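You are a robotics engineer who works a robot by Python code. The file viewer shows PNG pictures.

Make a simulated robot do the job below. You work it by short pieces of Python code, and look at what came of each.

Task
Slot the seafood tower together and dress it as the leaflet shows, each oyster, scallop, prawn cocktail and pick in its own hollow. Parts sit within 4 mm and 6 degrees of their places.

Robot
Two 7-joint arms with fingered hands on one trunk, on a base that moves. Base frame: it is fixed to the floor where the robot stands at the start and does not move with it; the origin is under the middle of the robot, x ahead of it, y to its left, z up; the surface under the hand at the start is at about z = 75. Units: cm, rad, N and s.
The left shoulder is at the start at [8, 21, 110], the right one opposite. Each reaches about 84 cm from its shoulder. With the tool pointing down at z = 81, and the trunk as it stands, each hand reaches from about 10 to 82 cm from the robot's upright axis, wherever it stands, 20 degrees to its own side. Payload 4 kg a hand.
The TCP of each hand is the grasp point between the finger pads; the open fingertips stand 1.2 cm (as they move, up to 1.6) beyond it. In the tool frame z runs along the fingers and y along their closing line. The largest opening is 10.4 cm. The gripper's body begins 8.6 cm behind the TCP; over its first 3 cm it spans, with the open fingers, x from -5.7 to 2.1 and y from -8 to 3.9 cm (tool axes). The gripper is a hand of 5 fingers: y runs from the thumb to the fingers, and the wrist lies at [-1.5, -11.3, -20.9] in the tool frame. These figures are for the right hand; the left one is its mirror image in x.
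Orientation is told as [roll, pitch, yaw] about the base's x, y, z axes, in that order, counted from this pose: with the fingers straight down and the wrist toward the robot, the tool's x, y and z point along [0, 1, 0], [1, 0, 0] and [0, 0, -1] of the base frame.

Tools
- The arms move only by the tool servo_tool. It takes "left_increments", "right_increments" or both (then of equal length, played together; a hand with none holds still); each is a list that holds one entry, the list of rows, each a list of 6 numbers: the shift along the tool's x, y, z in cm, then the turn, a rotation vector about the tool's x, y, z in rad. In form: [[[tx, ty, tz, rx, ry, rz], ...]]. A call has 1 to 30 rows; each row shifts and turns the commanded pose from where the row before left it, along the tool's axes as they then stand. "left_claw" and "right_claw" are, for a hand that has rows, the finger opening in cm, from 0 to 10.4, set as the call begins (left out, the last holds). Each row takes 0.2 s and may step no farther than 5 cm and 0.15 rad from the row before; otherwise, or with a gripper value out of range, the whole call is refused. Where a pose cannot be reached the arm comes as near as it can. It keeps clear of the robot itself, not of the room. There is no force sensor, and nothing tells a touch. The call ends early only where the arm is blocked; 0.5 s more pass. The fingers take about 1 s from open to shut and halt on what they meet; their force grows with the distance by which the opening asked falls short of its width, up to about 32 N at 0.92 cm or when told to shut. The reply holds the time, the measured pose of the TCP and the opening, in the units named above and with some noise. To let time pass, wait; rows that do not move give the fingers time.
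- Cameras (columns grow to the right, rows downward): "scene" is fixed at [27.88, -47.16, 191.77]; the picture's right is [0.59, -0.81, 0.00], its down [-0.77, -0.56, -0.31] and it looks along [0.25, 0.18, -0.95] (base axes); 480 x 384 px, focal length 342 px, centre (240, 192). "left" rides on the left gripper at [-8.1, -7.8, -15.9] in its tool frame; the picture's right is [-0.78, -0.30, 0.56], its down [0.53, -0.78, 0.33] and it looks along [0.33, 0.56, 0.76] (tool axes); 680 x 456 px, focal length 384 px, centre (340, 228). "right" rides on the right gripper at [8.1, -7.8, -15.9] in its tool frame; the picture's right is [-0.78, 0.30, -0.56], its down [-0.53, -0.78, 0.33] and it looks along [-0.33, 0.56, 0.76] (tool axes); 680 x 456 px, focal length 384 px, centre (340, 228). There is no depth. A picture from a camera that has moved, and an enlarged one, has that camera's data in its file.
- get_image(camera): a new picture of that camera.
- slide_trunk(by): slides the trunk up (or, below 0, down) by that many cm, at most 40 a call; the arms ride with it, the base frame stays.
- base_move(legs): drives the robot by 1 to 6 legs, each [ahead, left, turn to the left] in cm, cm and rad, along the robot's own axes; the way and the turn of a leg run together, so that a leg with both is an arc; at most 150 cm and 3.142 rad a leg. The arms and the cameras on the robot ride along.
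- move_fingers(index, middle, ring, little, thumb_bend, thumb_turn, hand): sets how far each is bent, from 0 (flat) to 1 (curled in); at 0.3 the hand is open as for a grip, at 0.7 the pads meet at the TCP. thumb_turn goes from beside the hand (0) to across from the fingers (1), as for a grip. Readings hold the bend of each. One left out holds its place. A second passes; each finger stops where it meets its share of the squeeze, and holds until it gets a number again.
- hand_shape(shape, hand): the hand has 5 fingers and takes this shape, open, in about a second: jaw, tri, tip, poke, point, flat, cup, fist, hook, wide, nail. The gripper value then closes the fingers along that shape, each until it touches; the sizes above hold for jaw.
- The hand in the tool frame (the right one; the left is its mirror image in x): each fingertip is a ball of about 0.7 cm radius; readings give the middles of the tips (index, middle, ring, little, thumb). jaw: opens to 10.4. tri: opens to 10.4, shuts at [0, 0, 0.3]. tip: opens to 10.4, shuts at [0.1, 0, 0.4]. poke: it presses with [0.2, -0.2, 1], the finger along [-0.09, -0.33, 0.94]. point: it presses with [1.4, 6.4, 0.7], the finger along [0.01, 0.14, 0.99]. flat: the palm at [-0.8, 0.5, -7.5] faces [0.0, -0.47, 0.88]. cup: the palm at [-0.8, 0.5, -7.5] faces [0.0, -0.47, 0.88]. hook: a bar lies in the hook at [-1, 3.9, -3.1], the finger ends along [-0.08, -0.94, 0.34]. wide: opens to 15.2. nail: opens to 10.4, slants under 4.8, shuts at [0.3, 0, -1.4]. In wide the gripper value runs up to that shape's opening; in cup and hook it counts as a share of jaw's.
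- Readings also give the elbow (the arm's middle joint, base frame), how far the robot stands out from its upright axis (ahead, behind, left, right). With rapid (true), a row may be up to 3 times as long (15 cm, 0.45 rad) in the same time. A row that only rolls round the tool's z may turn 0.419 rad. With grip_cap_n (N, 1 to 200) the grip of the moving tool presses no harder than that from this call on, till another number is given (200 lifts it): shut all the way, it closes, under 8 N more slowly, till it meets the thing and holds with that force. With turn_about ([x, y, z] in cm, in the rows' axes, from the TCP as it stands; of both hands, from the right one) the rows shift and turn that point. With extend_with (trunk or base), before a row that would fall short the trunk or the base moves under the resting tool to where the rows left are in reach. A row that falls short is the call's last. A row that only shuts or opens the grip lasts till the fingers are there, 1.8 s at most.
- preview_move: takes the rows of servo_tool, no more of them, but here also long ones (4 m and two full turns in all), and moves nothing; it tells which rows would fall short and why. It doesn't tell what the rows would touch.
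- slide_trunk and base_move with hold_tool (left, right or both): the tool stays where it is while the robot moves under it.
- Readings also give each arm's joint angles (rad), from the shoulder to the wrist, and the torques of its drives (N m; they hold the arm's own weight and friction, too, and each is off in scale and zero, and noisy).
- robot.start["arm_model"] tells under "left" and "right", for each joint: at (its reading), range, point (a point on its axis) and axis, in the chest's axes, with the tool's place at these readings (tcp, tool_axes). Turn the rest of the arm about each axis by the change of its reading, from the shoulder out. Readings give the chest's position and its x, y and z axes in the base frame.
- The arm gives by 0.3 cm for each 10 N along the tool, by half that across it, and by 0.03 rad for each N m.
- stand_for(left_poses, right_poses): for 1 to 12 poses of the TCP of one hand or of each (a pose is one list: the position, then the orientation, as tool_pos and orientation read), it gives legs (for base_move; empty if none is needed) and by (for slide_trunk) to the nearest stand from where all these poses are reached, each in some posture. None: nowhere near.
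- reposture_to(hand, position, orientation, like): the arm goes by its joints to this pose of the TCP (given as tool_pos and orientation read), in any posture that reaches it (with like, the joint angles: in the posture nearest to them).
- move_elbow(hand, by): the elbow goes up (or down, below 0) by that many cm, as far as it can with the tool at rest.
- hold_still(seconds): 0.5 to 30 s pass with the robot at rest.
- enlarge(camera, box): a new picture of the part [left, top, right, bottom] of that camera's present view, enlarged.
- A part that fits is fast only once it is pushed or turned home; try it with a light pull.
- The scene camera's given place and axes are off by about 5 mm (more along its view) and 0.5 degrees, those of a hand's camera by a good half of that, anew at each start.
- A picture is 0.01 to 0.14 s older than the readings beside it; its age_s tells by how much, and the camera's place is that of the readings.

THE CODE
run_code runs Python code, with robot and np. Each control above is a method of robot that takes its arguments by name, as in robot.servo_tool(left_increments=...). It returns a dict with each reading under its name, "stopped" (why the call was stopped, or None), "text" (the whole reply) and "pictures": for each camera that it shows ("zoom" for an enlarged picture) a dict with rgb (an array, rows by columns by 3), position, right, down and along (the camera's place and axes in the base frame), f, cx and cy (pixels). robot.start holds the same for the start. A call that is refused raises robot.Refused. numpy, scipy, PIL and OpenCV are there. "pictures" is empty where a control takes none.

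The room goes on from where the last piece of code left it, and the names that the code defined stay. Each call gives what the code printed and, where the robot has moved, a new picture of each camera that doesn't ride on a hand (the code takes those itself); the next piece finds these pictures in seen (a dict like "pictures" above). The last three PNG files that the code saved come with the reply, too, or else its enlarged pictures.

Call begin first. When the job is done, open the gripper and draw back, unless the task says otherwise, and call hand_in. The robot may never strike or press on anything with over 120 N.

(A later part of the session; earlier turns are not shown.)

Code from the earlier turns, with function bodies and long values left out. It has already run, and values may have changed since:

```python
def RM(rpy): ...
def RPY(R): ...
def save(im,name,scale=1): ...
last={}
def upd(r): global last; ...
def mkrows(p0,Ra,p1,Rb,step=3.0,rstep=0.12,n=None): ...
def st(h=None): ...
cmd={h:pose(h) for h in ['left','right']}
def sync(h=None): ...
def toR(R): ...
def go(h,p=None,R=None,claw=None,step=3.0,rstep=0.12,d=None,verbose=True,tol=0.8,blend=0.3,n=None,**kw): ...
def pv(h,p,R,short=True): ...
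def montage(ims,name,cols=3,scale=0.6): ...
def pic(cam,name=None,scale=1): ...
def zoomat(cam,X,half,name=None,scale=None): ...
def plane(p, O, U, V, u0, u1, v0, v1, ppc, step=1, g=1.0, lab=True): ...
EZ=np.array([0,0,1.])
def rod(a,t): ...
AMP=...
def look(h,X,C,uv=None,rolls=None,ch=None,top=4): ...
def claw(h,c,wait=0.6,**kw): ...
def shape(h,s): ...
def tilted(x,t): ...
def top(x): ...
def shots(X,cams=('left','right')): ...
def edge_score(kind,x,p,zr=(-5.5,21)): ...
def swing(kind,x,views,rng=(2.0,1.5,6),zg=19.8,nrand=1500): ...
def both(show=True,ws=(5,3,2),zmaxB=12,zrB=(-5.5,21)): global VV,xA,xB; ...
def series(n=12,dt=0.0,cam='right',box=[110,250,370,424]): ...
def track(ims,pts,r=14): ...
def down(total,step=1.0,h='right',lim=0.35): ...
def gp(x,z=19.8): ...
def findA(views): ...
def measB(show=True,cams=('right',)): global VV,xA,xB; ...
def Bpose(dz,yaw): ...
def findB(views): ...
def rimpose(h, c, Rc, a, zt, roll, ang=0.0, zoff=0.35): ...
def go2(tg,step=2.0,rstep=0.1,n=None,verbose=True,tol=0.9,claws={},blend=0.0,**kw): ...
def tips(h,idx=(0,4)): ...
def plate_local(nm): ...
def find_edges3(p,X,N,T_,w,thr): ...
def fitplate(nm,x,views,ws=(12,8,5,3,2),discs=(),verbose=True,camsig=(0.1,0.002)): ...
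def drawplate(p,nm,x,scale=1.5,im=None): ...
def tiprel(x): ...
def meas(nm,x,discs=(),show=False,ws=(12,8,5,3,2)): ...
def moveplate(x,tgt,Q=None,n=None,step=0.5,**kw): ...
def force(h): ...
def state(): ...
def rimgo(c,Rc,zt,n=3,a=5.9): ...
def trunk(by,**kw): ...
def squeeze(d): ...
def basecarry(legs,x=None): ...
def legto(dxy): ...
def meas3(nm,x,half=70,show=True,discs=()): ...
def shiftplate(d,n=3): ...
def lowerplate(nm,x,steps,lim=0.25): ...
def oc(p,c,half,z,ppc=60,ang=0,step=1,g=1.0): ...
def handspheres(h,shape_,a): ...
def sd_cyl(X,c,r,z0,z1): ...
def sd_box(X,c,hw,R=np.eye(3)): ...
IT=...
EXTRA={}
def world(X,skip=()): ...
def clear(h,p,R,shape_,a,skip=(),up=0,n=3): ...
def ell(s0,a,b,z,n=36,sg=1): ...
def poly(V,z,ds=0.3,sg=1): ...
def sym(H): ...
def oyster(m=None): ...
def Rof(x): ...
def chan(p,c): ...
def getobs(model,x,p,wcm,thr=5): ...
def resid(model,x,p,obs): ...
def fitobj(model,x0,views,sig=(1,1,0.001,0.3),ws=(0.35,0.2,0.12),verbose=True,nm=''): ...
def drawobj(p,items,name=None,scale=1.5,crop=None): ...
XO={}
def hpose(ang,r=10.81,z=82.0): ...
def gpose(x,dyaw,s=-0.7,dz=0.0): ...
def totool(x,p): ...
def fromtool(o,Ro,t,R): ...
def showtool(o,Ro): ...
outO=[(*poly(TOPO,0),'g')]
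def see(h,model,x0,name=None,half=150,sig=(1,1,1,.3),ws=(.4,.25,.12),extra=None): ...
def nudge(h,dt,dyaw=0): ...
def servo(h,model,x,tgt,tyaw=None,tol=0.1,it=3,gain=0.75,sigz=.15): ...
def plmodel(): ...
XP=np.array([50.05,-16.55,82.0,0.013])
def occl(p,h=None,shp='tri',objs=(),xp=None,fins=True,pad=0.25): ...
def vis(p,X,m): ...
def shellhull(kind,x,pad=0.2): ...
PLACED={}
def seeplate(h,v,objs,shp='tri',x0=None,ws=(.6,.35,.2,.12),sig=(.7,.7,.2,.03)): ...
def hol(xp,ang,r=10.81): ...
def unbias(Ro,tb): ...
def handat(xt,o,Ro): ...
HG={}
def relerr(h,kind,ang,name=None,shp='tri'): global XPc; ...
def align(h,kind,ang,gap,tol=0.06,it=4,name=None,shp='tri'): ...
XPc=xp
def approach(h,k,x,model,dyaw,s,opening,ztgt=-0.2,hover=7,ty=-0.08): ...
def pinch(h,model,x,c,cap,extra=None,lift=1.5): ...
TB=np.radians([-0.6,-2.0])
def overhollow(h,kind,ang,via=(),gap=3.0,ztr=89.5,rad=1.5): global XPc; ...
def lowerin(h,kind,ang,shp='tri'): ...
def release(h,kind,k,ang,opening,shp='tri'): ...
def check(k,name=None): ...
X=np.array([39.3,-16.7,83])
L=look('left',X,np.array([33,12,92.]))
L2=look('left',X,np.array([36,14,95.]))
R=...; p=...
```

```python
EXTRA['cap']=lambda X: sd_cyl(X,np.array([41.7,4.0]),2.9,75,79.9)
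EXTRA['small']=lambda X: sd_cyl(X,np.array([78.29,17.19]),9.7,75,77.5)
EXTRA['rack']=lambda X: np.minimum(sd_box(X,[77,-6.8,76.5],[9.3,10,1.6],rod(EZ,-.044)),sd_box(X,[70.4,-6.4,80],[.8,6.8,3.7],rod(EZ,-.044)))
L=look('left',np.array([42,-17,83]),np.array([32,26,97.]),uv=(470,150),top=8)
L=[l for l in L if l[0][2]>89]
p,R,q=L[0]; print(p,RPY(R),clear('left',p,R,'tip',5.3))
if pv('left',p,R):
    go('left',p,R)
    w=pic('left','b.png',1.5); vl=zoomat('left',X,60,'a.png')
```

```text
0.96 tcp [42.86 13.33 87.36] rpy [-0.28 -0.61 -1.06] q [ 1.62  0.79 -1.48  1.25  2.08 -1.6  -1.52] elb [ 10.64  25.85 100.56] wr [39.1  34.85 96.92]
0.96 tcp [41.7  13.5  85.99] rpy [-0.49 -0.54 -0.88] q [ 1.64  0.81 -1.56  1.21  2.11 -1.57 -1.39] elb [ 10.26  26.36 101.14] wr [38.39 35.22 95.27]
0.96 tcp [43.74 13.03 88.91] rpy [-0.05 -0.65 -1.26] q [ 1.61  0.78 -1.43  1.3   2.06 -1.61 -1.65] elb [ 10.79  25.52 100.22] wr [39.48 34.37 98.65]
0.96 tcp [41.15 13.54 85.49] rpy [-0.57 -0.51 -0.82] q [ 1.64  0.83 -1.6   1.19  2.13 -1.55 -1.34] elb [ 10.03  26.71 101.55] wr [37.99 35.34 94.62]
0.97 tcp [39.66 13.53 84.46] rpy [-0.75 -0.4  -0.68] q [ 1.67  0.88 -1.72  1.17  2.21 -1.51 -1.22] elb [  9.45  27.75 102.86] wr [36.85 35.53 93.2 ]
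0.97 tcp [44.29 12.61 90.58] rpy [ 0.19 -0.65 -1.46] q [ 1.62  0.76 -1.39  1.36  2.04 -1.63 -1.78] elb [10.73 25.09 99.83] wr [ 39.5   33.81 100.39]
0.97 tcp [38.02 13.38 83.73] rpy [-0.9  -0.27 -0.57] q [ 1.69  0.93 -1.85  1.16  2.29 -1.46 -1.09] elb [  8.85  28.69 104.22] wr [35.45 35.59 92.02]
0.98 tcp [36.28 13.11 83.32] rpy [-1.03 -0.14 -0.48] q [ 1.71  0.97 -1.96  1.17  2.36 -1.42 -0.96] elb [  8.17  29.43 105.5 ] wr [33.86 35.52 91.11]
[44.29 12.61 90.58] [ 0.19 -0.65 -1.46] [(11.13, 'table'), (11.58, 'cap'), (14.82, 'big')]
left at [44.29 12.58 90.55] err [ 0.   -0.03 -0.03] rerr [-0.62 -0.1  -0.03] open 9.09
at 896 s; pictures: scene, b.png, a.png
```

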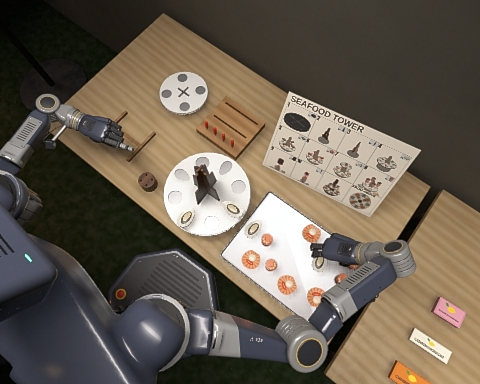

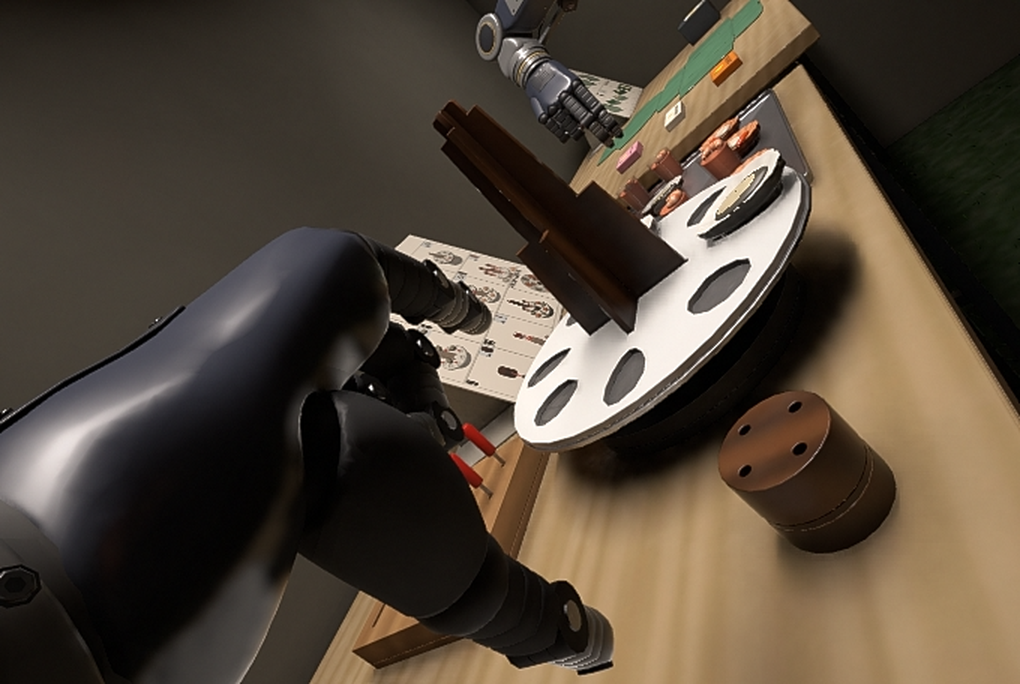

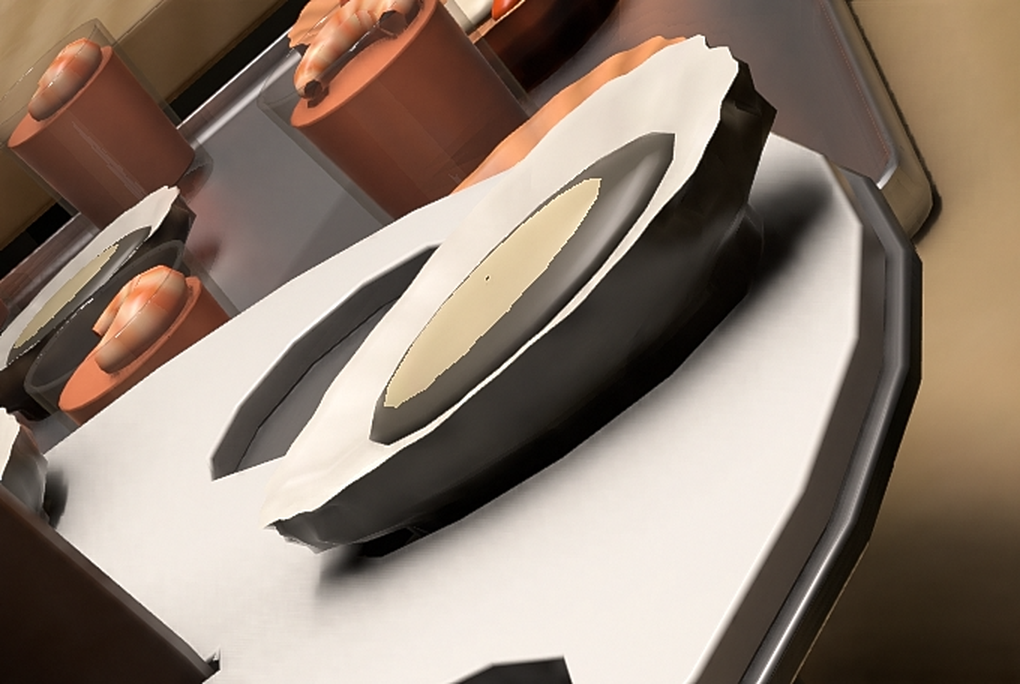

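```python
def locplate(w,h=None,shp='tip',objs=()):
    # move the camera so that the plate falls on XP
    xp,mod=seeplate(h,w,objs,shp); Q=rod(EZ,XP[3]-xp[3])
    def f(v):
        q=dict(v); q['position']=XP[:3]+Q@(v['position']-xp[:3])
        for k in ('right','down','along'): q[k]=Q@v[k]
        return q
    return f
f=locplate(w,'left'); vl2=f(vl)
q=zoomat('scene',PLACED['O2'][:3],40)
x=fitobj(oyster(),np.r_[PLACED['O2']+[-.2,0,.3,0],0,0.08],[q,vl2],sig=(1,1,1,.3,.2,.2),ws=(.4,.25,.12))
im=plane(vl2,[39.24,-16.7,82],[-1,0,0],[0,0,1],-6,6,-2,4,80,1,0.7)
save(im,'a.png')
drawobj(vl2,[(oyster(),x),(outO,x),(outO,PLACED['O2'])],'b.png');
```

```text
plate 173 [ 50.04 -16.73  81.97] [0.6] n 172 med 0.023
 [ 38.99 -16.74  83.64] [ 4.1 -5.2  7.8] n 131 med 0.018
at 898 s; pictures: a.png, b.png
```

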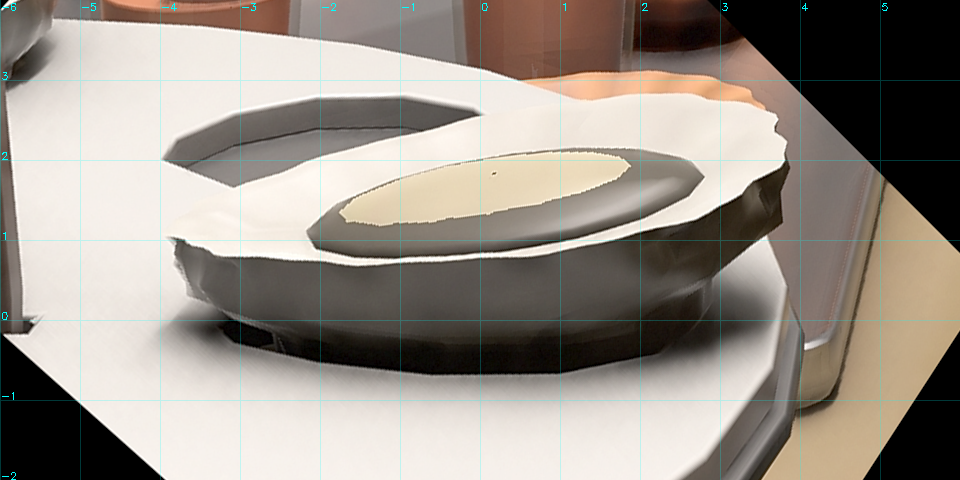

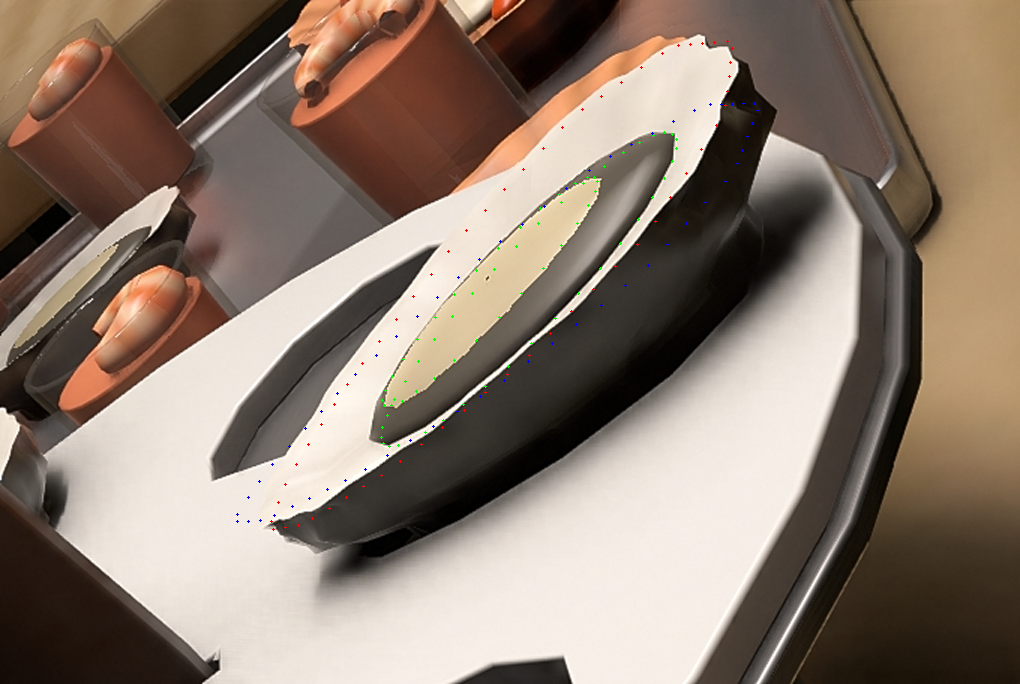

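```python
go('right',[37,-35,92],RM([0,-0.2,1.2]))
shape('right','poke'); print(last['right_fingertips'])
R=RM([0,-0.3,1.2]); tp=np.array(last['right_fingertips'][0])
def tipto(h,X,R=None,i=0,**kw):
    R=cmd[h][1] if R is None else R
    return go(h,np.array(X,float)-R@np.array(last[h+'_fingertips'][i]),R,**kw)
tipto('right',[33.6,-16.8,89],R)
tipto('right',[33.6,-16.8,83.7],R); print(tips('right',(0,1,2,3,4)))
def side(name='a.png',c=[39.24,-16.7,82],U=[-1,0,0],half=75):
    w=pic('left'); f=locplate(w,'left'); v=f(zoomat('left',np.array(c)+np.array(U)*1.0+[0,0,1],half))
    save(plane(v,c,U,[0,0,1],-5,8,-2,5,80,1,0.7),name); return v
v=side(); q=zoomat('scene',PLACED['O2'][:3],40,'b.png')
```

```text
right at [ 37.27 -35.04  91.98] err [ 0.27 -0.04 -0.02] rerr [0.08 0.21 0.16] open 6.76
[[0.11, 0.6, 0.5], [-0.93, -0.3, -4.29], [-2.49, -0.74, -4.95], [-3.81, -0.84, -5.54], [1.09, 0.09, -3.79]]
right at [ 37.28 -35.04  91.97] err [  3.84 -17.53   2.67] rerr [-5.26  2.27  0.29] open 0.0
time_s: 906.4
left_tool_pos: [44.26, 12.61, 90.57]
left_orientation: [0.194, -0.648, -1.466]
left_opening: 9.09
left_shape: tip
left_bend: [0.31, 0.93, 0.95, 0.96, 0.35, 0.97]
left_fingertips: [[-0.08, 5.74, 0.11], [0.83, -0.32, -4.67], [2.48, -0.76, -5.59], [3.58, -0.74, -6.28], [0.0, -5.95, 0.16]]
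left_joint angles: [1.639, 0.88, -1.538, 1.365, 2.194, -1.538, -1.834]
left_joint torques: [-2.6, 10.12, 2.64, 3.09, 1.27, 0.07, -0.21]
left_elbow: [10.0, 27.53, 102.22]
right_tool_pos: [37.28, -35.04, 91.97]
right_orientation: [0.004, -0.2, 1.204]
right_opening: 0.0
right_shape: poke
right_bend: [0.71, 0.93, 0.95, 0.96, 1.0, 1.0]
right_fingertips: [[0.29, 0.03, 0.27], [-0.91, -0.44, -4.7], [-2.53, -0.72, -5.48], [-3.69, -0.87, -6.21], [0.64, -0.29, -4.05]]
right_joint angles: [1.864, 0.127, -1.321, 2.149, 1.122, -2.011, -1.131]
right_joint torques: [1.04, 0.22, 0.42, 4.77, 0.76, 0.54, -0.07]
right_elbow: [11.68, -39.81, 91.8]
right hand out of reach, approached as far as the arm can: row 1 (row 1: joint 1, 6 at its end (1 is at the shoulder); short by 2.7 cm and 0.017 rad)
right joints allow a turn about the tool's z of: [0.0, -3.316]
trunk travel left (down, up): [-59.0, 25.0]
robot x, y, heading: [6.14, -16.51, 0.013]
stands out: [43.1, 27.0, 54.9, 39.1]
chest position: [6.34, -16.37, 121.61]
chest axes: [[0.9999, 0.0138, -0.0013], [-0.0138, 0.9999, -0.0007], [0.0013, 0.0007, 1.0]]
Traceback (most recent call last):
  File "code143", line 7, in <module>
    tipto('right',[33.6,-16.8,89],R)
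    ~~~~~^^^^^^^^^^^^^^^^^^^^^^^^^^^
  File "code143", line 6, in tipto
    return go(h,np.array(X,float)-R@np.array(last[h+'_fingertips'][i]),R,**kw)
  File "code14", line 26, in go
    sync(h); print(r['text']); raise Short('%s stopped=%s err=%s'%(h,r['stopped'],e))
                               ^^^^^^^^^^^^^^^^^^^^^^^^^^^^^^^^^^^^^^^^^^^^^^^^^^^^^^
Short: right stopped=None err=[  3.84 -17.53   2.67]
at 906 s; pictures: scene
```

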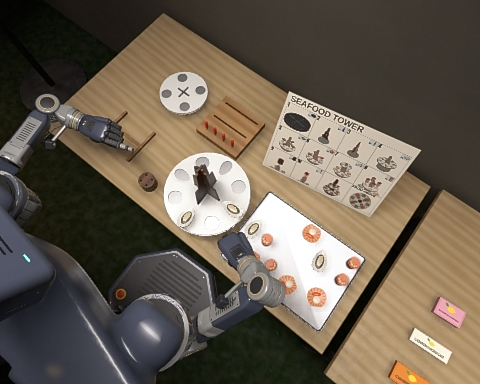

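```python
r=upd(robot.move_elbow(hand='right',by=15)); sync('right'); st('right')
R=RM([0,-0.3,1.35])
def tipto(h,X,R=None,i=0,**kw):
    R=cmd[h][1] if R is None else R
    return go(h,np.array(X,float)-R@np.array(last[h+'_fingertips'][i]),R,**kw)
tipto('right',[33.6,-16.8,89],R)
tipto('right',[33.6,-16.8,83.7],R); print(tips('right',(0,1,2,3,4)))
def side(name='a.png',c=[39.24,-16.7,82],U=[-1,0,0],half=75):
    w=pic('left'); f=locplate(w,'left'); v=f(zoomat('left',np.array(c)+np.array(U)*1.0+[0,0,1],half))
    save(plane(v,c,U,[0,0,1],-5,8,-2,5,80,1,0.7),name); return v
v=side(); q=zoomat('scene',PLACED['O2'][:3],40,'b.png')
```

```text
right pos [37.44, -35.05, 92.0] rpy [0.004, -0.2, 1.204] open 0.0 q [1.864, 0.133, -1.318, 2.147, 1.127, -2.011, -1.133] elb [11.68, -39.94, 91.73]
right at [ 37.2  -34.54  92.11] err [  3.34 -17.57   2.86] rerr [-5.42  1.87 -8.3 ] open 0.0
time_s: 909.6
left_tool_pos: [44.26, 12.62, 90.56]
left_orientation: [0.194, -0.648, -1.466]
left_opening: 9.09
left_shape: tip
left_bend: [0.31, 0.93, 0.95, 0.96, 0.35, 0.97]
left_fingertips: [[-0.08, 5.74, 0.11], [0.83, -0.32, -4.67], [2.48, -0.76, -5.59], [3.58, -0.74, -6.28], [0.0, -5.95, 0.16]]
left_joint angles: [1.639, 0.88, -1.538, 1.365, 2.194, -1.538, -1.834]
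left_joint torques: [-2.48, 10.04, 2.72, 3.2, 1.28, 0.08, -0.26]
left_elbow: [10.0, 27.53, 102.22]
right_tool_pos: [37.2, -34.54, 92.11]
right_orientation: [0.004, -0.2, 1.204]
right_opening: 0.0
right_shape: poke
right_bend: [0.71, 0.93, 0.95, 0.96, 1.0, 1.0]
right_fingertips: [[0.29, 0.03, 0.27], [-0.91, -0.44, -4.7], [-2.53, -0.72, -5.48], [-3.69, -0.87, -6.21], [0.64, -0.29, -4.05]]
right_joint angles: [1.864, 0.113, -1.328, 2.154, 1.108, -2.012, -1.131]
right_joint torques: [1.05, 0.35, 0.22, 4.7, 0.71, 0.53, -0.07]
right_elbow: [11.93, -39.48, 91.41]
right hand out of reach, approached as far as the arm can: row 1 (row 1: joint 1, 6 at its end (1 is at the shoulder); short by 2.2 cm and 0.017 rad)
right joints allow a turn about the tool's z of: [0.0, -3.316]
trunk travel left (down, up): [-59.0, 25.0]
robot x, y, heading: [6.14, -16.51, 0.013]
stands out: [43.1, 27.0, 54.9, 38.7]
chest position: [6.35, -16.35, 121.61]
chest axes: [[0.9999, 0.0138, -0.0013], [-0.0138, 0.9999, -0.0009], [0.0013, 0.0009, 1.0]]
Traceback (most recent call last):
  File "code144", line 6, in <module>
    tipto('right',[33.6,-16.8,89],R)
    ~~~~~^^^^^^^^^^^^^^^^^^^^^^^^^^^
  File "code144", line 5, in tipto
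    return go(h,np.array(X,float)-R@np.array(last[h+'_fingertips'][i]),R,**kw)
  File "code14", line 26, in go
    sync(h); print(r['text']); raise Short('%s stopped=%s err=%s'%(h,r['stopped'],e))
                               ^^^^^^^^^^^^^^^^^^^^^^^^^^^^^^^^^^^^^^^^^^^^^^^^^^^^^^
Short: right stopped=None err=[  3.34 -17.57   2.86]
at 910 s; pictures: scene
```

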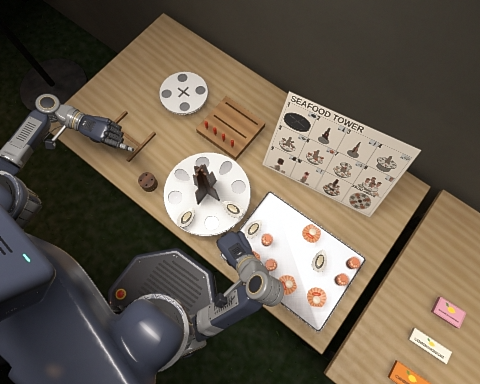

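```python
print(AMP['right'][5].T)
go('right',[45,-47,93],RM([0,0,1.2])); st('right')
r=upd(robot.move_elbow(hand='right',by=15)); sync('right'); st('right')
R=RM([0.0,-0.15,1.5]); print(pv('right',[33.5,-17,89],R))
```

```text
[[-1.87 -1.15 -2.57  0.03 -2.86 -2.01 -3.  ]
 [ 1.87  2.16  2.57  2.57  2.86  2.01  3.  ]]
right at [ 45.47 -46.72  92.96] err [ 0.47  0.28 -0.04] rerr [0.19 0.17 0.06] open 0.0
right pos [45.47, -46.72, 92.96] rpy [0.004, -0.002, 1.201] open 0.0 q [1.419, 0.784, -1.098, 1.738, 1.398, -1.754, -1.058] elb [16.58, -57.85, 99.52]
right pos [45.44, -46.73, 92.92] rpy [0.002, -0.003, 1.199] open 0.0 q [1.545, 1.314, -1.641, 1.738, 1.873, -1.21, -1.094] elb [13.88, -66.38, 114.22]
True
at 915 s; pictures: scene
```

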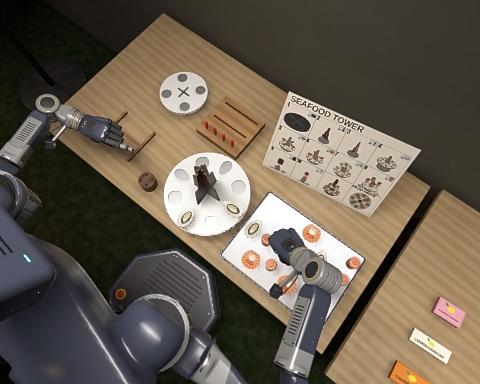

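```python
tipto('right',[35,-32,90],R)
tipto('right',[33.6,-16.8,89],R)
tipto('right',[33.6,-16.8,83.7],R); print(tips('right',(0,1,2,3,4))); st('right')
def side(name='a.png',c=[39.24,-16.7,82],U=[-1,0,0],half=75):
    w=pic('left'); f=locplate(w,'left'); v=f(zoomat('left',np.array(c)+np.array(U)*1.0+[0,0,1],half))
    save(plane(v,c,U,[0,0,1],-5,8,-2,5,80,1,0.7),name); return v
v=side(); q=zoomat('scene',PLACED['O2'][:3],40,'b.png')
```

```text
right at [ 34.8  -32.28  90.46] err [-0.48 -0.19  0.2 ] rerr [-0.35 -0.09  0.33] open 0.0
right at [ 33.82 -16.99  89.27] err [-0.06 -0.1   0.01] rerr [-0.51  0.15  0.25] open 0.0
right at [ 33.59 -17.01  83.7 ] err [-0.29 -0.12 -0.26] rerr [0.29 0.04 0.35] open 0.0
[[ 33.3  -16.92  83.44]
 [ 34.43 -18.23  88.27]
 [ 36.02 -18.73  89.  ]
 [ 37.16 -19.06  89.7 ]
 [ 32.9  -17.88  87.66]]
right pos [33.59, -17.01, 83.7] rpy [0.001, -0.155, 1.506] open 0.0 q [1.168, 0.859, -2.121, 2.054, 1.077, -0.794, -0.536] elb [22.66, -59.49, 102.64]
plate 171 [ 50.09 -16.53  81.93] [0.8] n 171 med 0.028
at 924 s; pictures: scene, a.png, b.png
```

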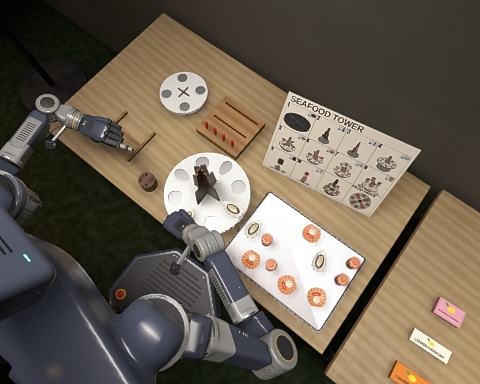

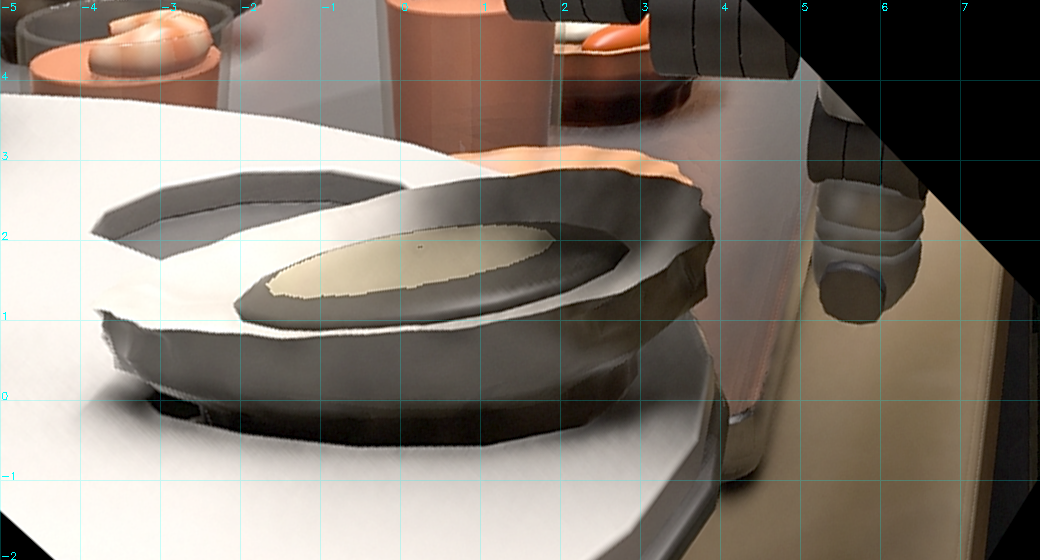

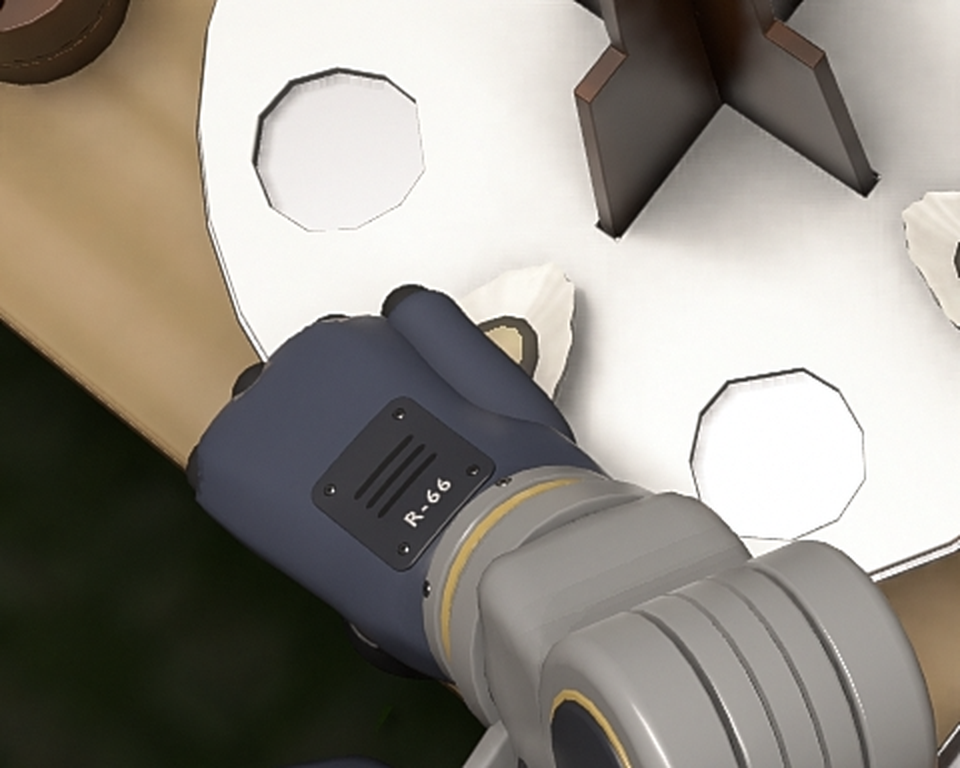

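```python
ims=[]
def side2(c=[39.24,-16.7,82],U=[-1,0,0],half=75):
    w=pic('left'); f=locplate(w,'left'); v=f(zoomat('left',np.array(c)+np.array(U)*1.0+[0,0,1],half))
    return plane(v,c,U,[0,0,1],-5,7,-1,3.5,80,1,0.7)
go('right',d=[0.95,0.1,0.05],step=0.5); ims.append(side2())
go('right',d=[0.25,0,0]); ims.append(side2())
go('right',d=[0.2,0,0]); ims.append(side2())
montage(ims,'a.png',1,1.0)
```

```text
right at [ 34.81 -16.93  83.91] err [ 0.06 -0.1  -0.02] rerr [0.21 0.08 0.26] open 0.0
plate 173 [ 50.08 -16.72  82.05] [0.7] n 173 med 0.028
right at [ 35.06 -16.96  84.07] err [ 0.06 -0.13  0.14] rerr [0.2  0.03 0.25] open 0.0
plate 173 [ 50.09 -16.73  82.04] [0.7] n 173 med 0.027
right at [ 35.28 -17.01  83.97] err [ 0.08 -0.18  0.04] rerr [0.2  0.03 0.25] open 0.0
plate 173 [ 50.09 -16.72  82.05] [0.7] n 173 med 0.028
at 931 s; pictures: scene, a.png
```

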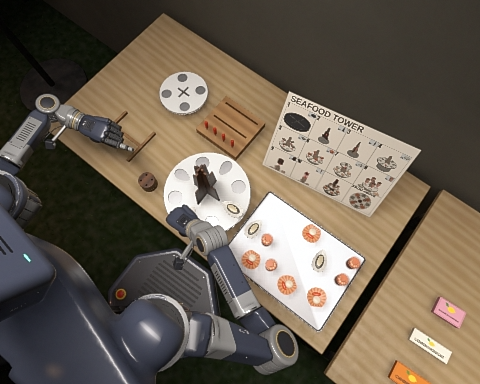

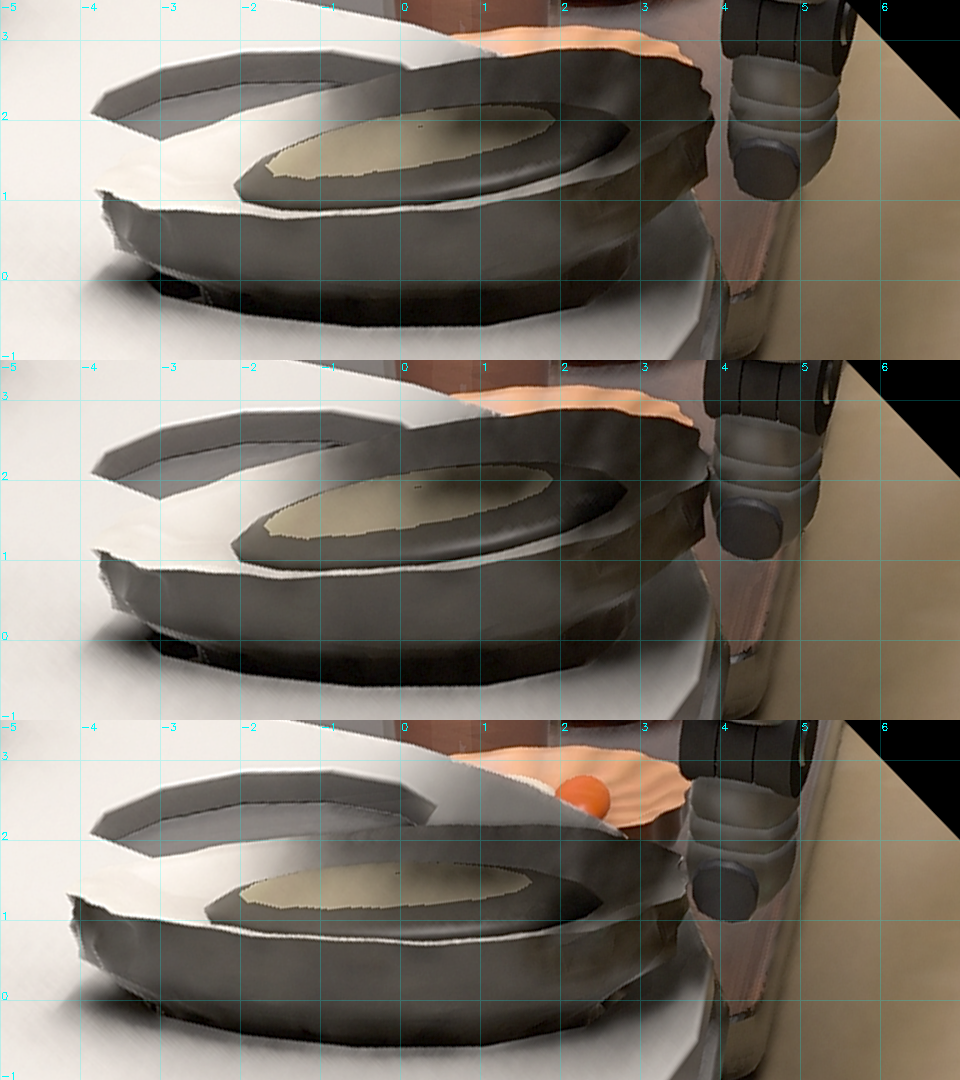

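```python
go('right',d=[-1.0,0,0]); go('right',d=[0,0,6])
go('right',[36,-32,91]); go('right',[46,-50,92],RM([0,0,1.7]))
check('O2','c.png')
V32=[(14.57/np.cos(np.pi/32)*np.cos(a),14.57/np.cos(np.pi/32)*np.sin(a)) for a in (np.arange(32)+.5)*np.pi/16]
Xe,Ne=poly(V32,0,0.9); a,b=plmodel(); PLX=np.vstack([a,Xe]);PLN=np.vstack([b,Ne])
q=zoomat('scene',[50.07,-16.53,82],62); xp,mod=seeplate(None,q,[]); print(xp-XP)
shape('right','tri'); claw('right',6.4,0.5)
for k,dy in [('O4',90)]:
    p,R=gpose(XO[k],dy); print(k,dy,clear('right',p,R,'tri',3.9,skip=(k,),up=8)); print(pv('right',p+[0,0,7],R))
```

```text
right at [ 34.27 -16.92  84.02] err [ 0.07 -0.09  0.09] rerr [ 0.2  -0.09  0.23] open 0.0
right at [ 34.16 -16.69  90.01] err [-0.04  0.14  0.08] rerr [0.15 0.03 0.25] open 0.0
right at [ 35.94 -32.07  91.24] err [-0.06 -0.07  0.24] rerr [ 0.27 -0.1   0.16] open 0.0
right at [ 45.89 -49.91  92.22] err [-0.11  0.09  0.22] rerr [-0.04 -0.12 -0.06] open 0.0
O2 off [ 0.05 -0.03] yaw 1.2
plate 300 [ 50.08 -16.53  81.96] [0.7] n 288 med 0.017
[ 0.03  0.02 -0.04 -0.  ]
right open 6.42 [0.45, 0.45, 0.95, 0.96, 0.45, 0.99] [[0.89, 3.93, 0.33], [-0.99, 3.89, 0.49], [-2.53, -0.72, -5.48], [-3.73, -0.93, -6.18], [-0.05, -4.0, 0.34]]
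O4 90 [(0.98, 'table'), (1.34, 'C4'), (3.64, 'C3')]
True
at 944 s; pictures: scene, c.png
```

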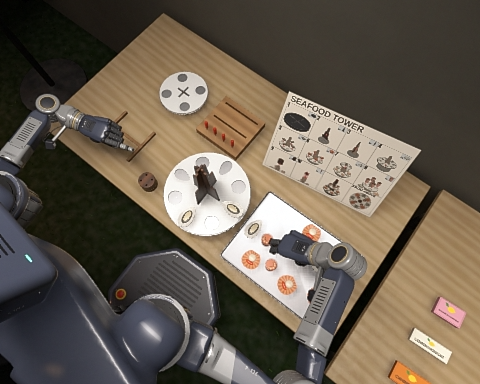

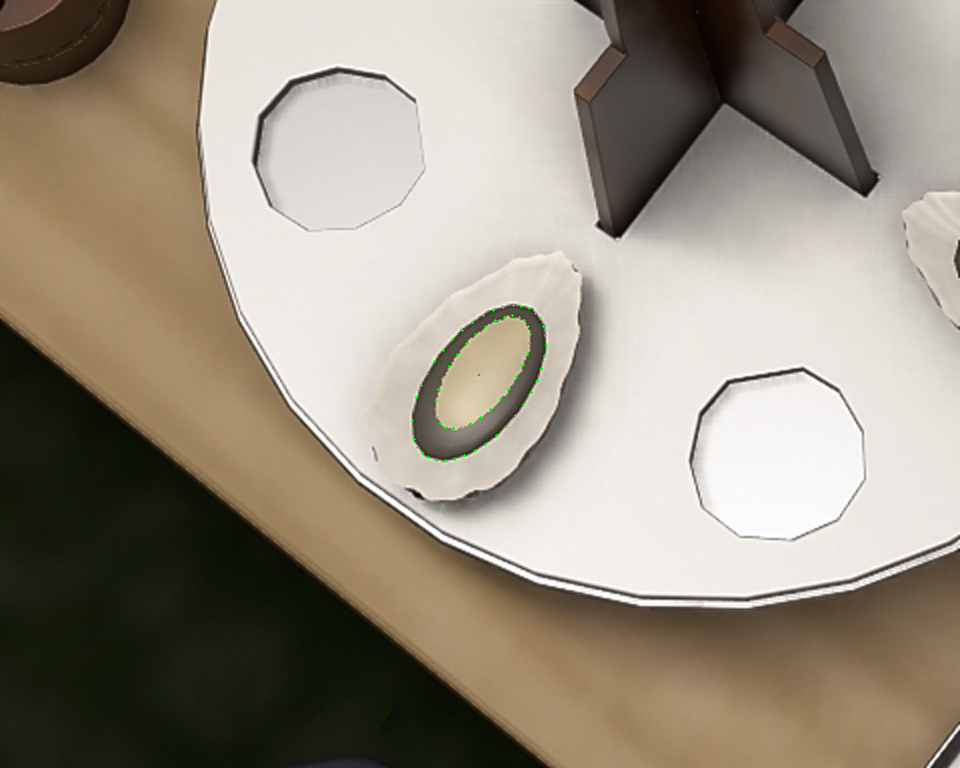

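```python
def pvpath(h,pts):
    p0,Ra=cmd[h]; rows=[]
    for p,R in pts:
        R=toR(R); rows+=mkrows(p0,Ra,p,R,n=max(2,28//len(pts))); p0,Ra=np.array(p,float),R
    r=robot.preview_move(**{h+'_increments':[rows]}); print(r['text'][:500]); return r['text'].startswith('every row')
L=look('left',np.array([50,-6,83]),np.array([34,36,97.]),uv=(470,150),top=0)
L=[l for l in L if l[0][2]>87.5]
p,R,q=L[0]; print(p,RPY(R),q,clear('left',p,R,'tip',5.3))
if pv('left',p,R): go('left',p,R)
p,R=gpose(XO['O4'],90); go('right',p+[0,0,12],R)
pg,Rg=gpose(hol(XP,90)+[0,0,1.4,0],90)
pvpath('right',[([38,-33,89.5],RM([0,0,1.5])),([36.5,-14,89.5],RM([0,0,0.9])),([44,-2.5,89.5],RM([0,0,0.3])),(pg+[0,1.5,6],Rg),(pg,Rg)])
```

```text
[48.28 23.66 93.1 ] [ 0.51 -0.58 -1.6 ] [ 1.5   0.98 -1.28  1.02  2.22 -1.71 -2.13] [(13.95, 'table'), (20.13, 'cap'), (24.21, 'big')]
left at [48.44 23.47 93.17] err [ 0.16 -0.19  0.07] rerr [-0.09  0.16 -0.24] open 9.09
right at [ 52.7  -60.33  89.3 ] err [-0.27 -0.06 -0.05] rerr [ 0.01 -0.06 -0.24] open 6.42
every row is in reach
right fingertips at the last pose, as now bent (base frame): [[53.9, -4.4, 82.9], [54.0, -6.1, 82.9], [49.4, -7.7, 88.8], [49.2, -8.9, 89.5], [46.0, -5.3, 83.0]]
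at 949 s; pictures: scene
```

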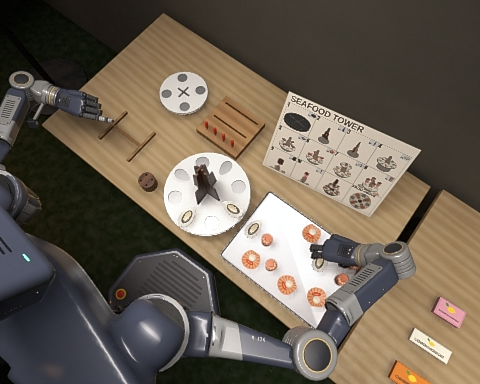

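```python
v,x,o,Ro=approach('right','O4',XO['O4'],oyster(),90,-0.7,6.4,ztgt=-0.35)
v,x6,o,Ro=see('right',oyster(),np.r_[x,0,0],'c.png',extra=outO,sig=(1,1,.3,.3,.1,.1))
x=pinch('right',oyster(),x,0,7,outO)
```

```text
right at [ 52.96 -60.36  84.41] err [-0.01 -0.09  0.06] rerr [-0.04 -0.07 -0.35] open 6.42
see [ 53.61 -59.93  77.39] [13.8] n 70 med 0.017
  in tool [-0.73  0.27  7.02] yaw -90.0 tilt 0.1 -0.1
right at [ 53.12 -60.12  79.74] err [ 0.21 -0.17  0.14] rerr [-0.   -0.16 -0.2 ] open 6.42
see [ 53.56 -59.95  77.41] [13.9] n 70 med 0.015
  in tool [-0.46  0.06  2.33] yaw -90.0 tilt 0.2 -0.1
right at [ 52.8  -60.02  79.79] err [ 0.1  -0.13  0.19] rerr [-0.   -0.16 -0.08] open 6.42
see [ 53.51 -59.92  77.37] [13.4] n 52 med 0.016
  in tool [-0.84 -0.06 -0.22] yaw -90.6 tilt -0.0 -0.1
see [ 53.49 -59.91  77.39] [13.5] n 52 med 0.014
  in tool [-0.79 -0.08 -0.57] yaw -90.5 tilt -0.0 -0.1
see [ 53.49 -59.91  77.35] [13.5] n 53 med 0.015
  in tool [-0.8  -0.15 -0.16] yaw -90.5 tilt -0.0 -0.1
see [ 53.49 -59.89  77.37] [13.4] n 53 med 0.014
  in tool [-0.71 -0.14 -0.41] yaw -90.6 tilt -0.0 -0.1
see [ 53.57 -59.77  77.14] [12.4  3.  -0.6] n 53 med 0.009
  in tool [-0.82 -0.05 -0.18] yaw -91.6 tilt -1.3 -2.8
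right open 3.92 [0.56, 0.56, 1.0, 1.0, 0.54, 1.0] [[0.86, 2.62, 0.41], [-0.83, 2.58, 0.41], [-2.5, -0.41, -6.58], [-3.71, -0.47, -7.0], [0.02, -3.04, 0.26]]
see [ 53.55 -59.83  77.27] [12.5  2.2 -0.6] n 50 med 0.011
  in tool [-0.79 -0.1  -0.32] yaw -91.6 tilt -1.1 -2.0
see [ 53.91 -59.75  78.21] [10.1  0.2  9.3] n 53 med 0.01
  in tool [-1.22 -0.07  0.07] yaw -93.6 tilt 9.0 -2.5
see [ 53.97 -59.7   78.09] [ 9.7  1.5 10.1] n 52 med 0.009
  in tool [-1.31 -0.02  0.23] yaw -93.8 tilt 9.4 -3.9
3.99 [[0.86, 2.57, 0.31], [-1.0, 2.46, 0.38], [0.02, -3.04, 0.26]]
see [ 54.04 -59.6   78.03] [10.3  1.5  8.4] n 52 med 0.01
  in tool [-1.4   0.06  0.3 ] yaw -93.2 tilt 7.8 -3.6
3.89 [[0.86, 2.57, 0.31], [-1.03, 2.55, 0.32], [-0.09, -2.97, 0.3]]
at 976 s; pictures: scene, c.png, b.png, a.png
```

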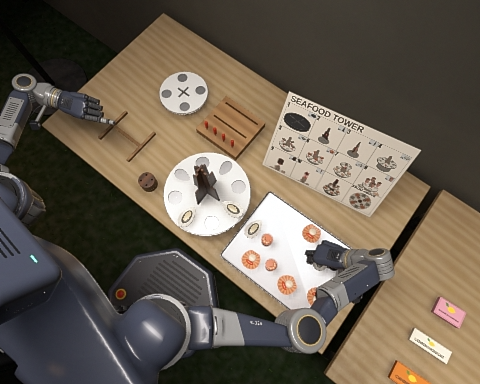

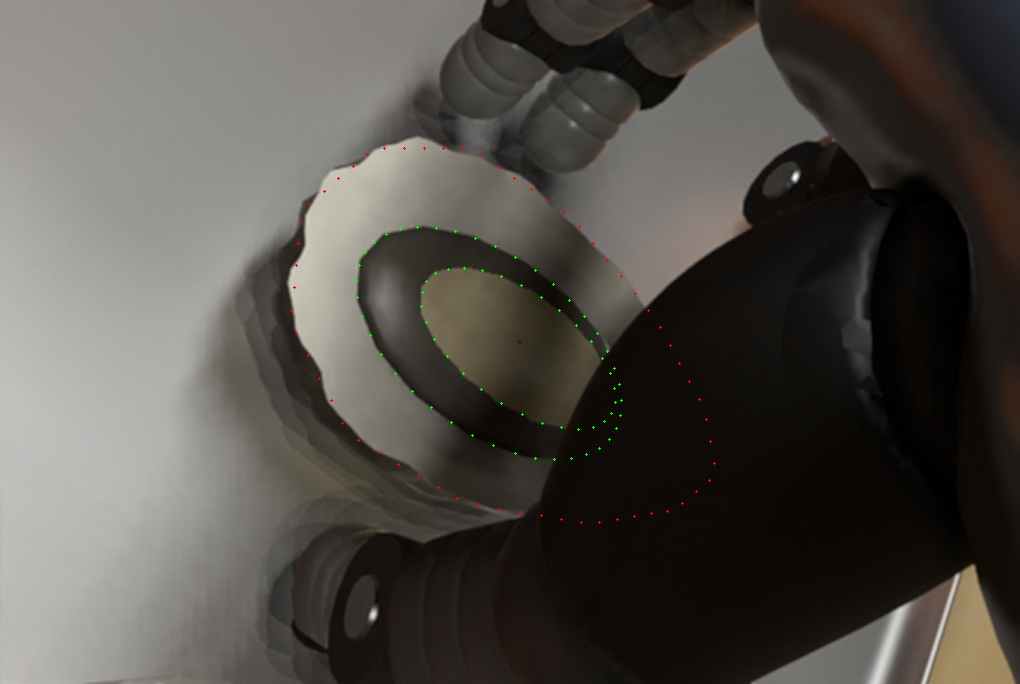

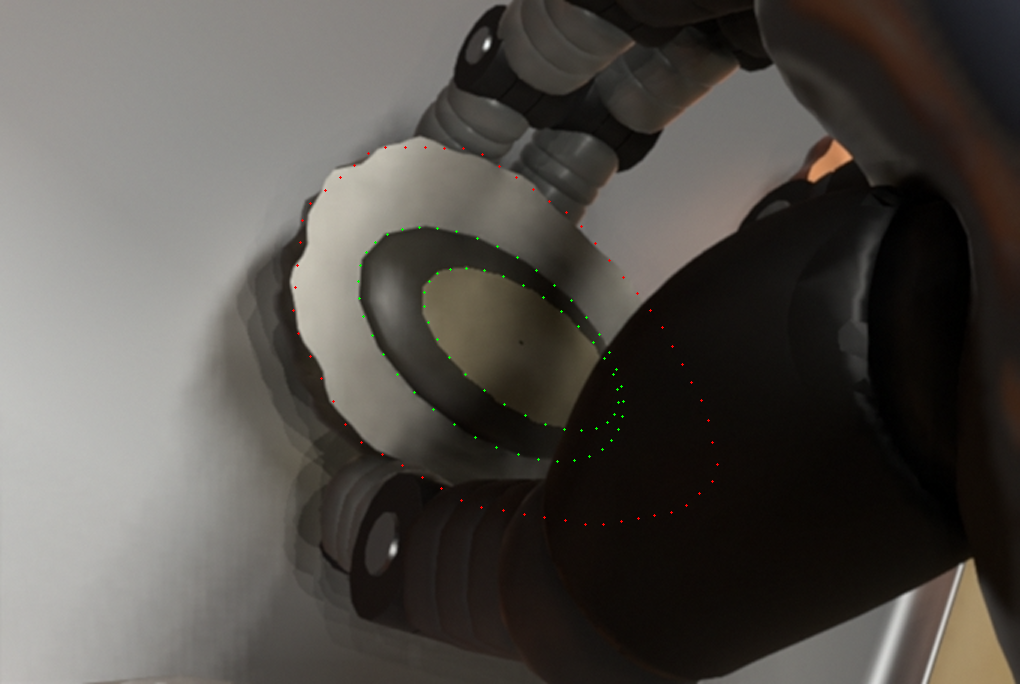

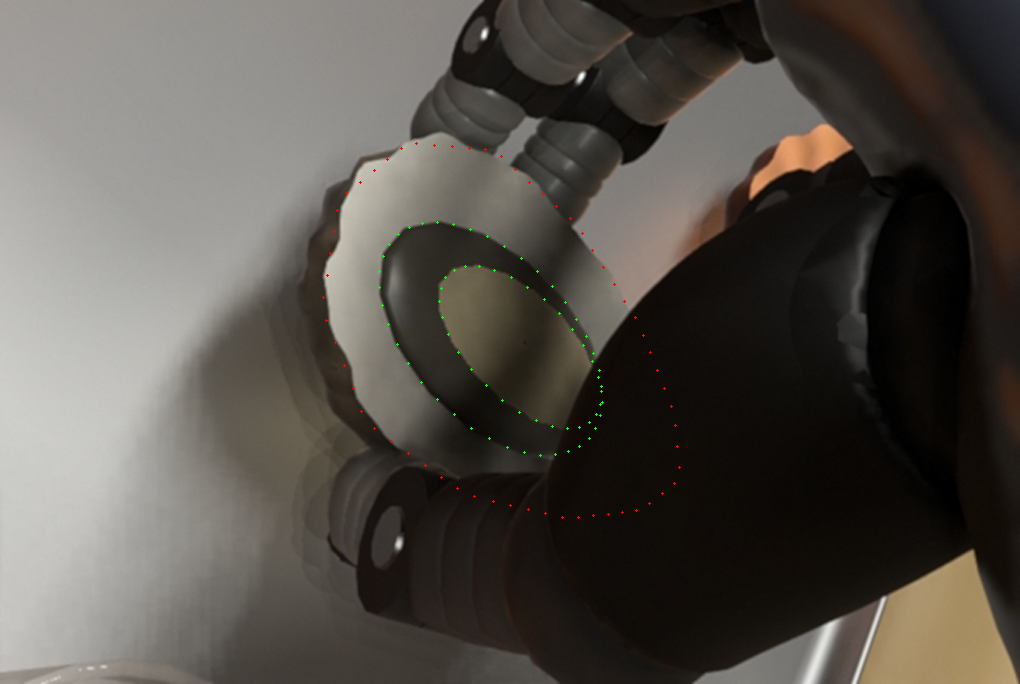

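```python
trunk(-1.2)
claw('right',6.4,0.8)
v,x,o,Ro=see('right',oyster(),XO['O4'],None,sig=(1,1,.15,.3),ws=(.6,.4,.25,.12))
v,x,o,Ro=servo('right',oyster(),x,[-0.4,-0.1,-0.2],-90,tol=0.14,it=4)
x=pinch('right',oyster(),x,3.75,15,outO)
```

```text
right open 6.39 [0.45, 0.46, 0.95, 0.96, 0.46, 0.99] [[0.86, 3.87, 0.33], [-0.76, 3.83, 0.38], [-2.51, -0.76, -5.56], [-3.55, -0.77, -6.14], [-0.08, -4.02, 0.23]]
see [ 53.54 -60.18  77.31] [12.6] n 54 med 0.016
  in tool [-0.77 -0.35  0.02] yaw -91.3 tilt -0.0 -0.1
see [ 53.54 -60.17  77.28] [12.6] n 54 med 0.017
  in tool [-0.78 -0.33  0.05] yaw -91.3 tilt -0.0 -0.1
right at [ 53.03 -60.25  77.08] err [ 0.02 -0.26  0.05] rerr [-0.12  0.11  0.26] open 6.39
see [ 53.54 -60.01  77.26] [12.6] n 58 med 0.017
  in tool [-0.55  0.12 -0.18] yaw -90.4 tilt -0.1 -0.1
right at [ 53.14 -59.76  77.  ] err [ 0.06  0.04 -0.01] rerr [-0.04  0.01  0.09] open 6.39
see [ 53.53 -60.08  77.23] [12.7] n 59 med 0.015
  in tool [-0.31 -0.4  -0.23] yaw -89.7 tilt -0.0 -0.1
right at [ 53.05 -60.17  77.05] err [-0.02 -0.14  0.02] rerr [-0.04  0.01 -0.19] open 6.39
see [ 53.66 -59.96  77.22] [12.5] n 59 med 0.014
  in tool [-0.64  0.07 -0.17] yaw -90.0 tilt -0.0 -0.1
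right at [ 53.19 -60.05  77.02] err [-0.03 -0.18  0.01] rerr [-0.04  0.01 -0.24] open 6.39
see [ 53.62 -60.05  77.23] [12.5] n 62 med 0.014
  in tool [-0.42 -0.09 -0.21] yaw -90.0 tilt -0.0 -0.1
right open 4.02 [0.54, 0.55, 1.0, 1.0, 0.55, 1.0] [[0.83, 2.74, 0.41], [-0.84, 2.68, 0.39], [-2.47, -0.54, -6.6], [-3.7, -0.43, -6.99], [0.12, -2.82, 0.25]]
see [ 53.73 -59.73  77.14] [11.   2.8  0.2] n 61 med 0.011
  in tool [-0.58  0.17 -0.15] yaw -91.5 tilt -0.5 -2.8
see [ 53.65 -59.69  78.53] [10.7  3.3  0.8] n 59 med 0.012
  in tool [-0.49  0.26  0.08] yaw -91.7 tilt -0.1 -3.5
see [ 53.69 -59.63  78.45] [10.2  4.   0. ] n 58 med 0.012
  in tool [-0.57  0.33  0.2 ] yaw -92.3 tilt -0.9 -4.0
4.07 [[0.88, 2.7, 0.37], [-0.77, 2.71, 0.41], [0.12, -2.82, 0.25]]
see [ 53.7  -59.64  78.45] [ 8.6  4.5 -1.6] n 56 med 0.009
  in tool [-0.58  0.31  0.2 ] yaw -94.0 tilt -2.5 -4.1
4.06 [[0.88, 2.7, 0.37], [-0.77, 2.71, 0.41], [0.12, -2.82, 0.25]]
at 1000 s; pictures: scene, b.png, a.png
```

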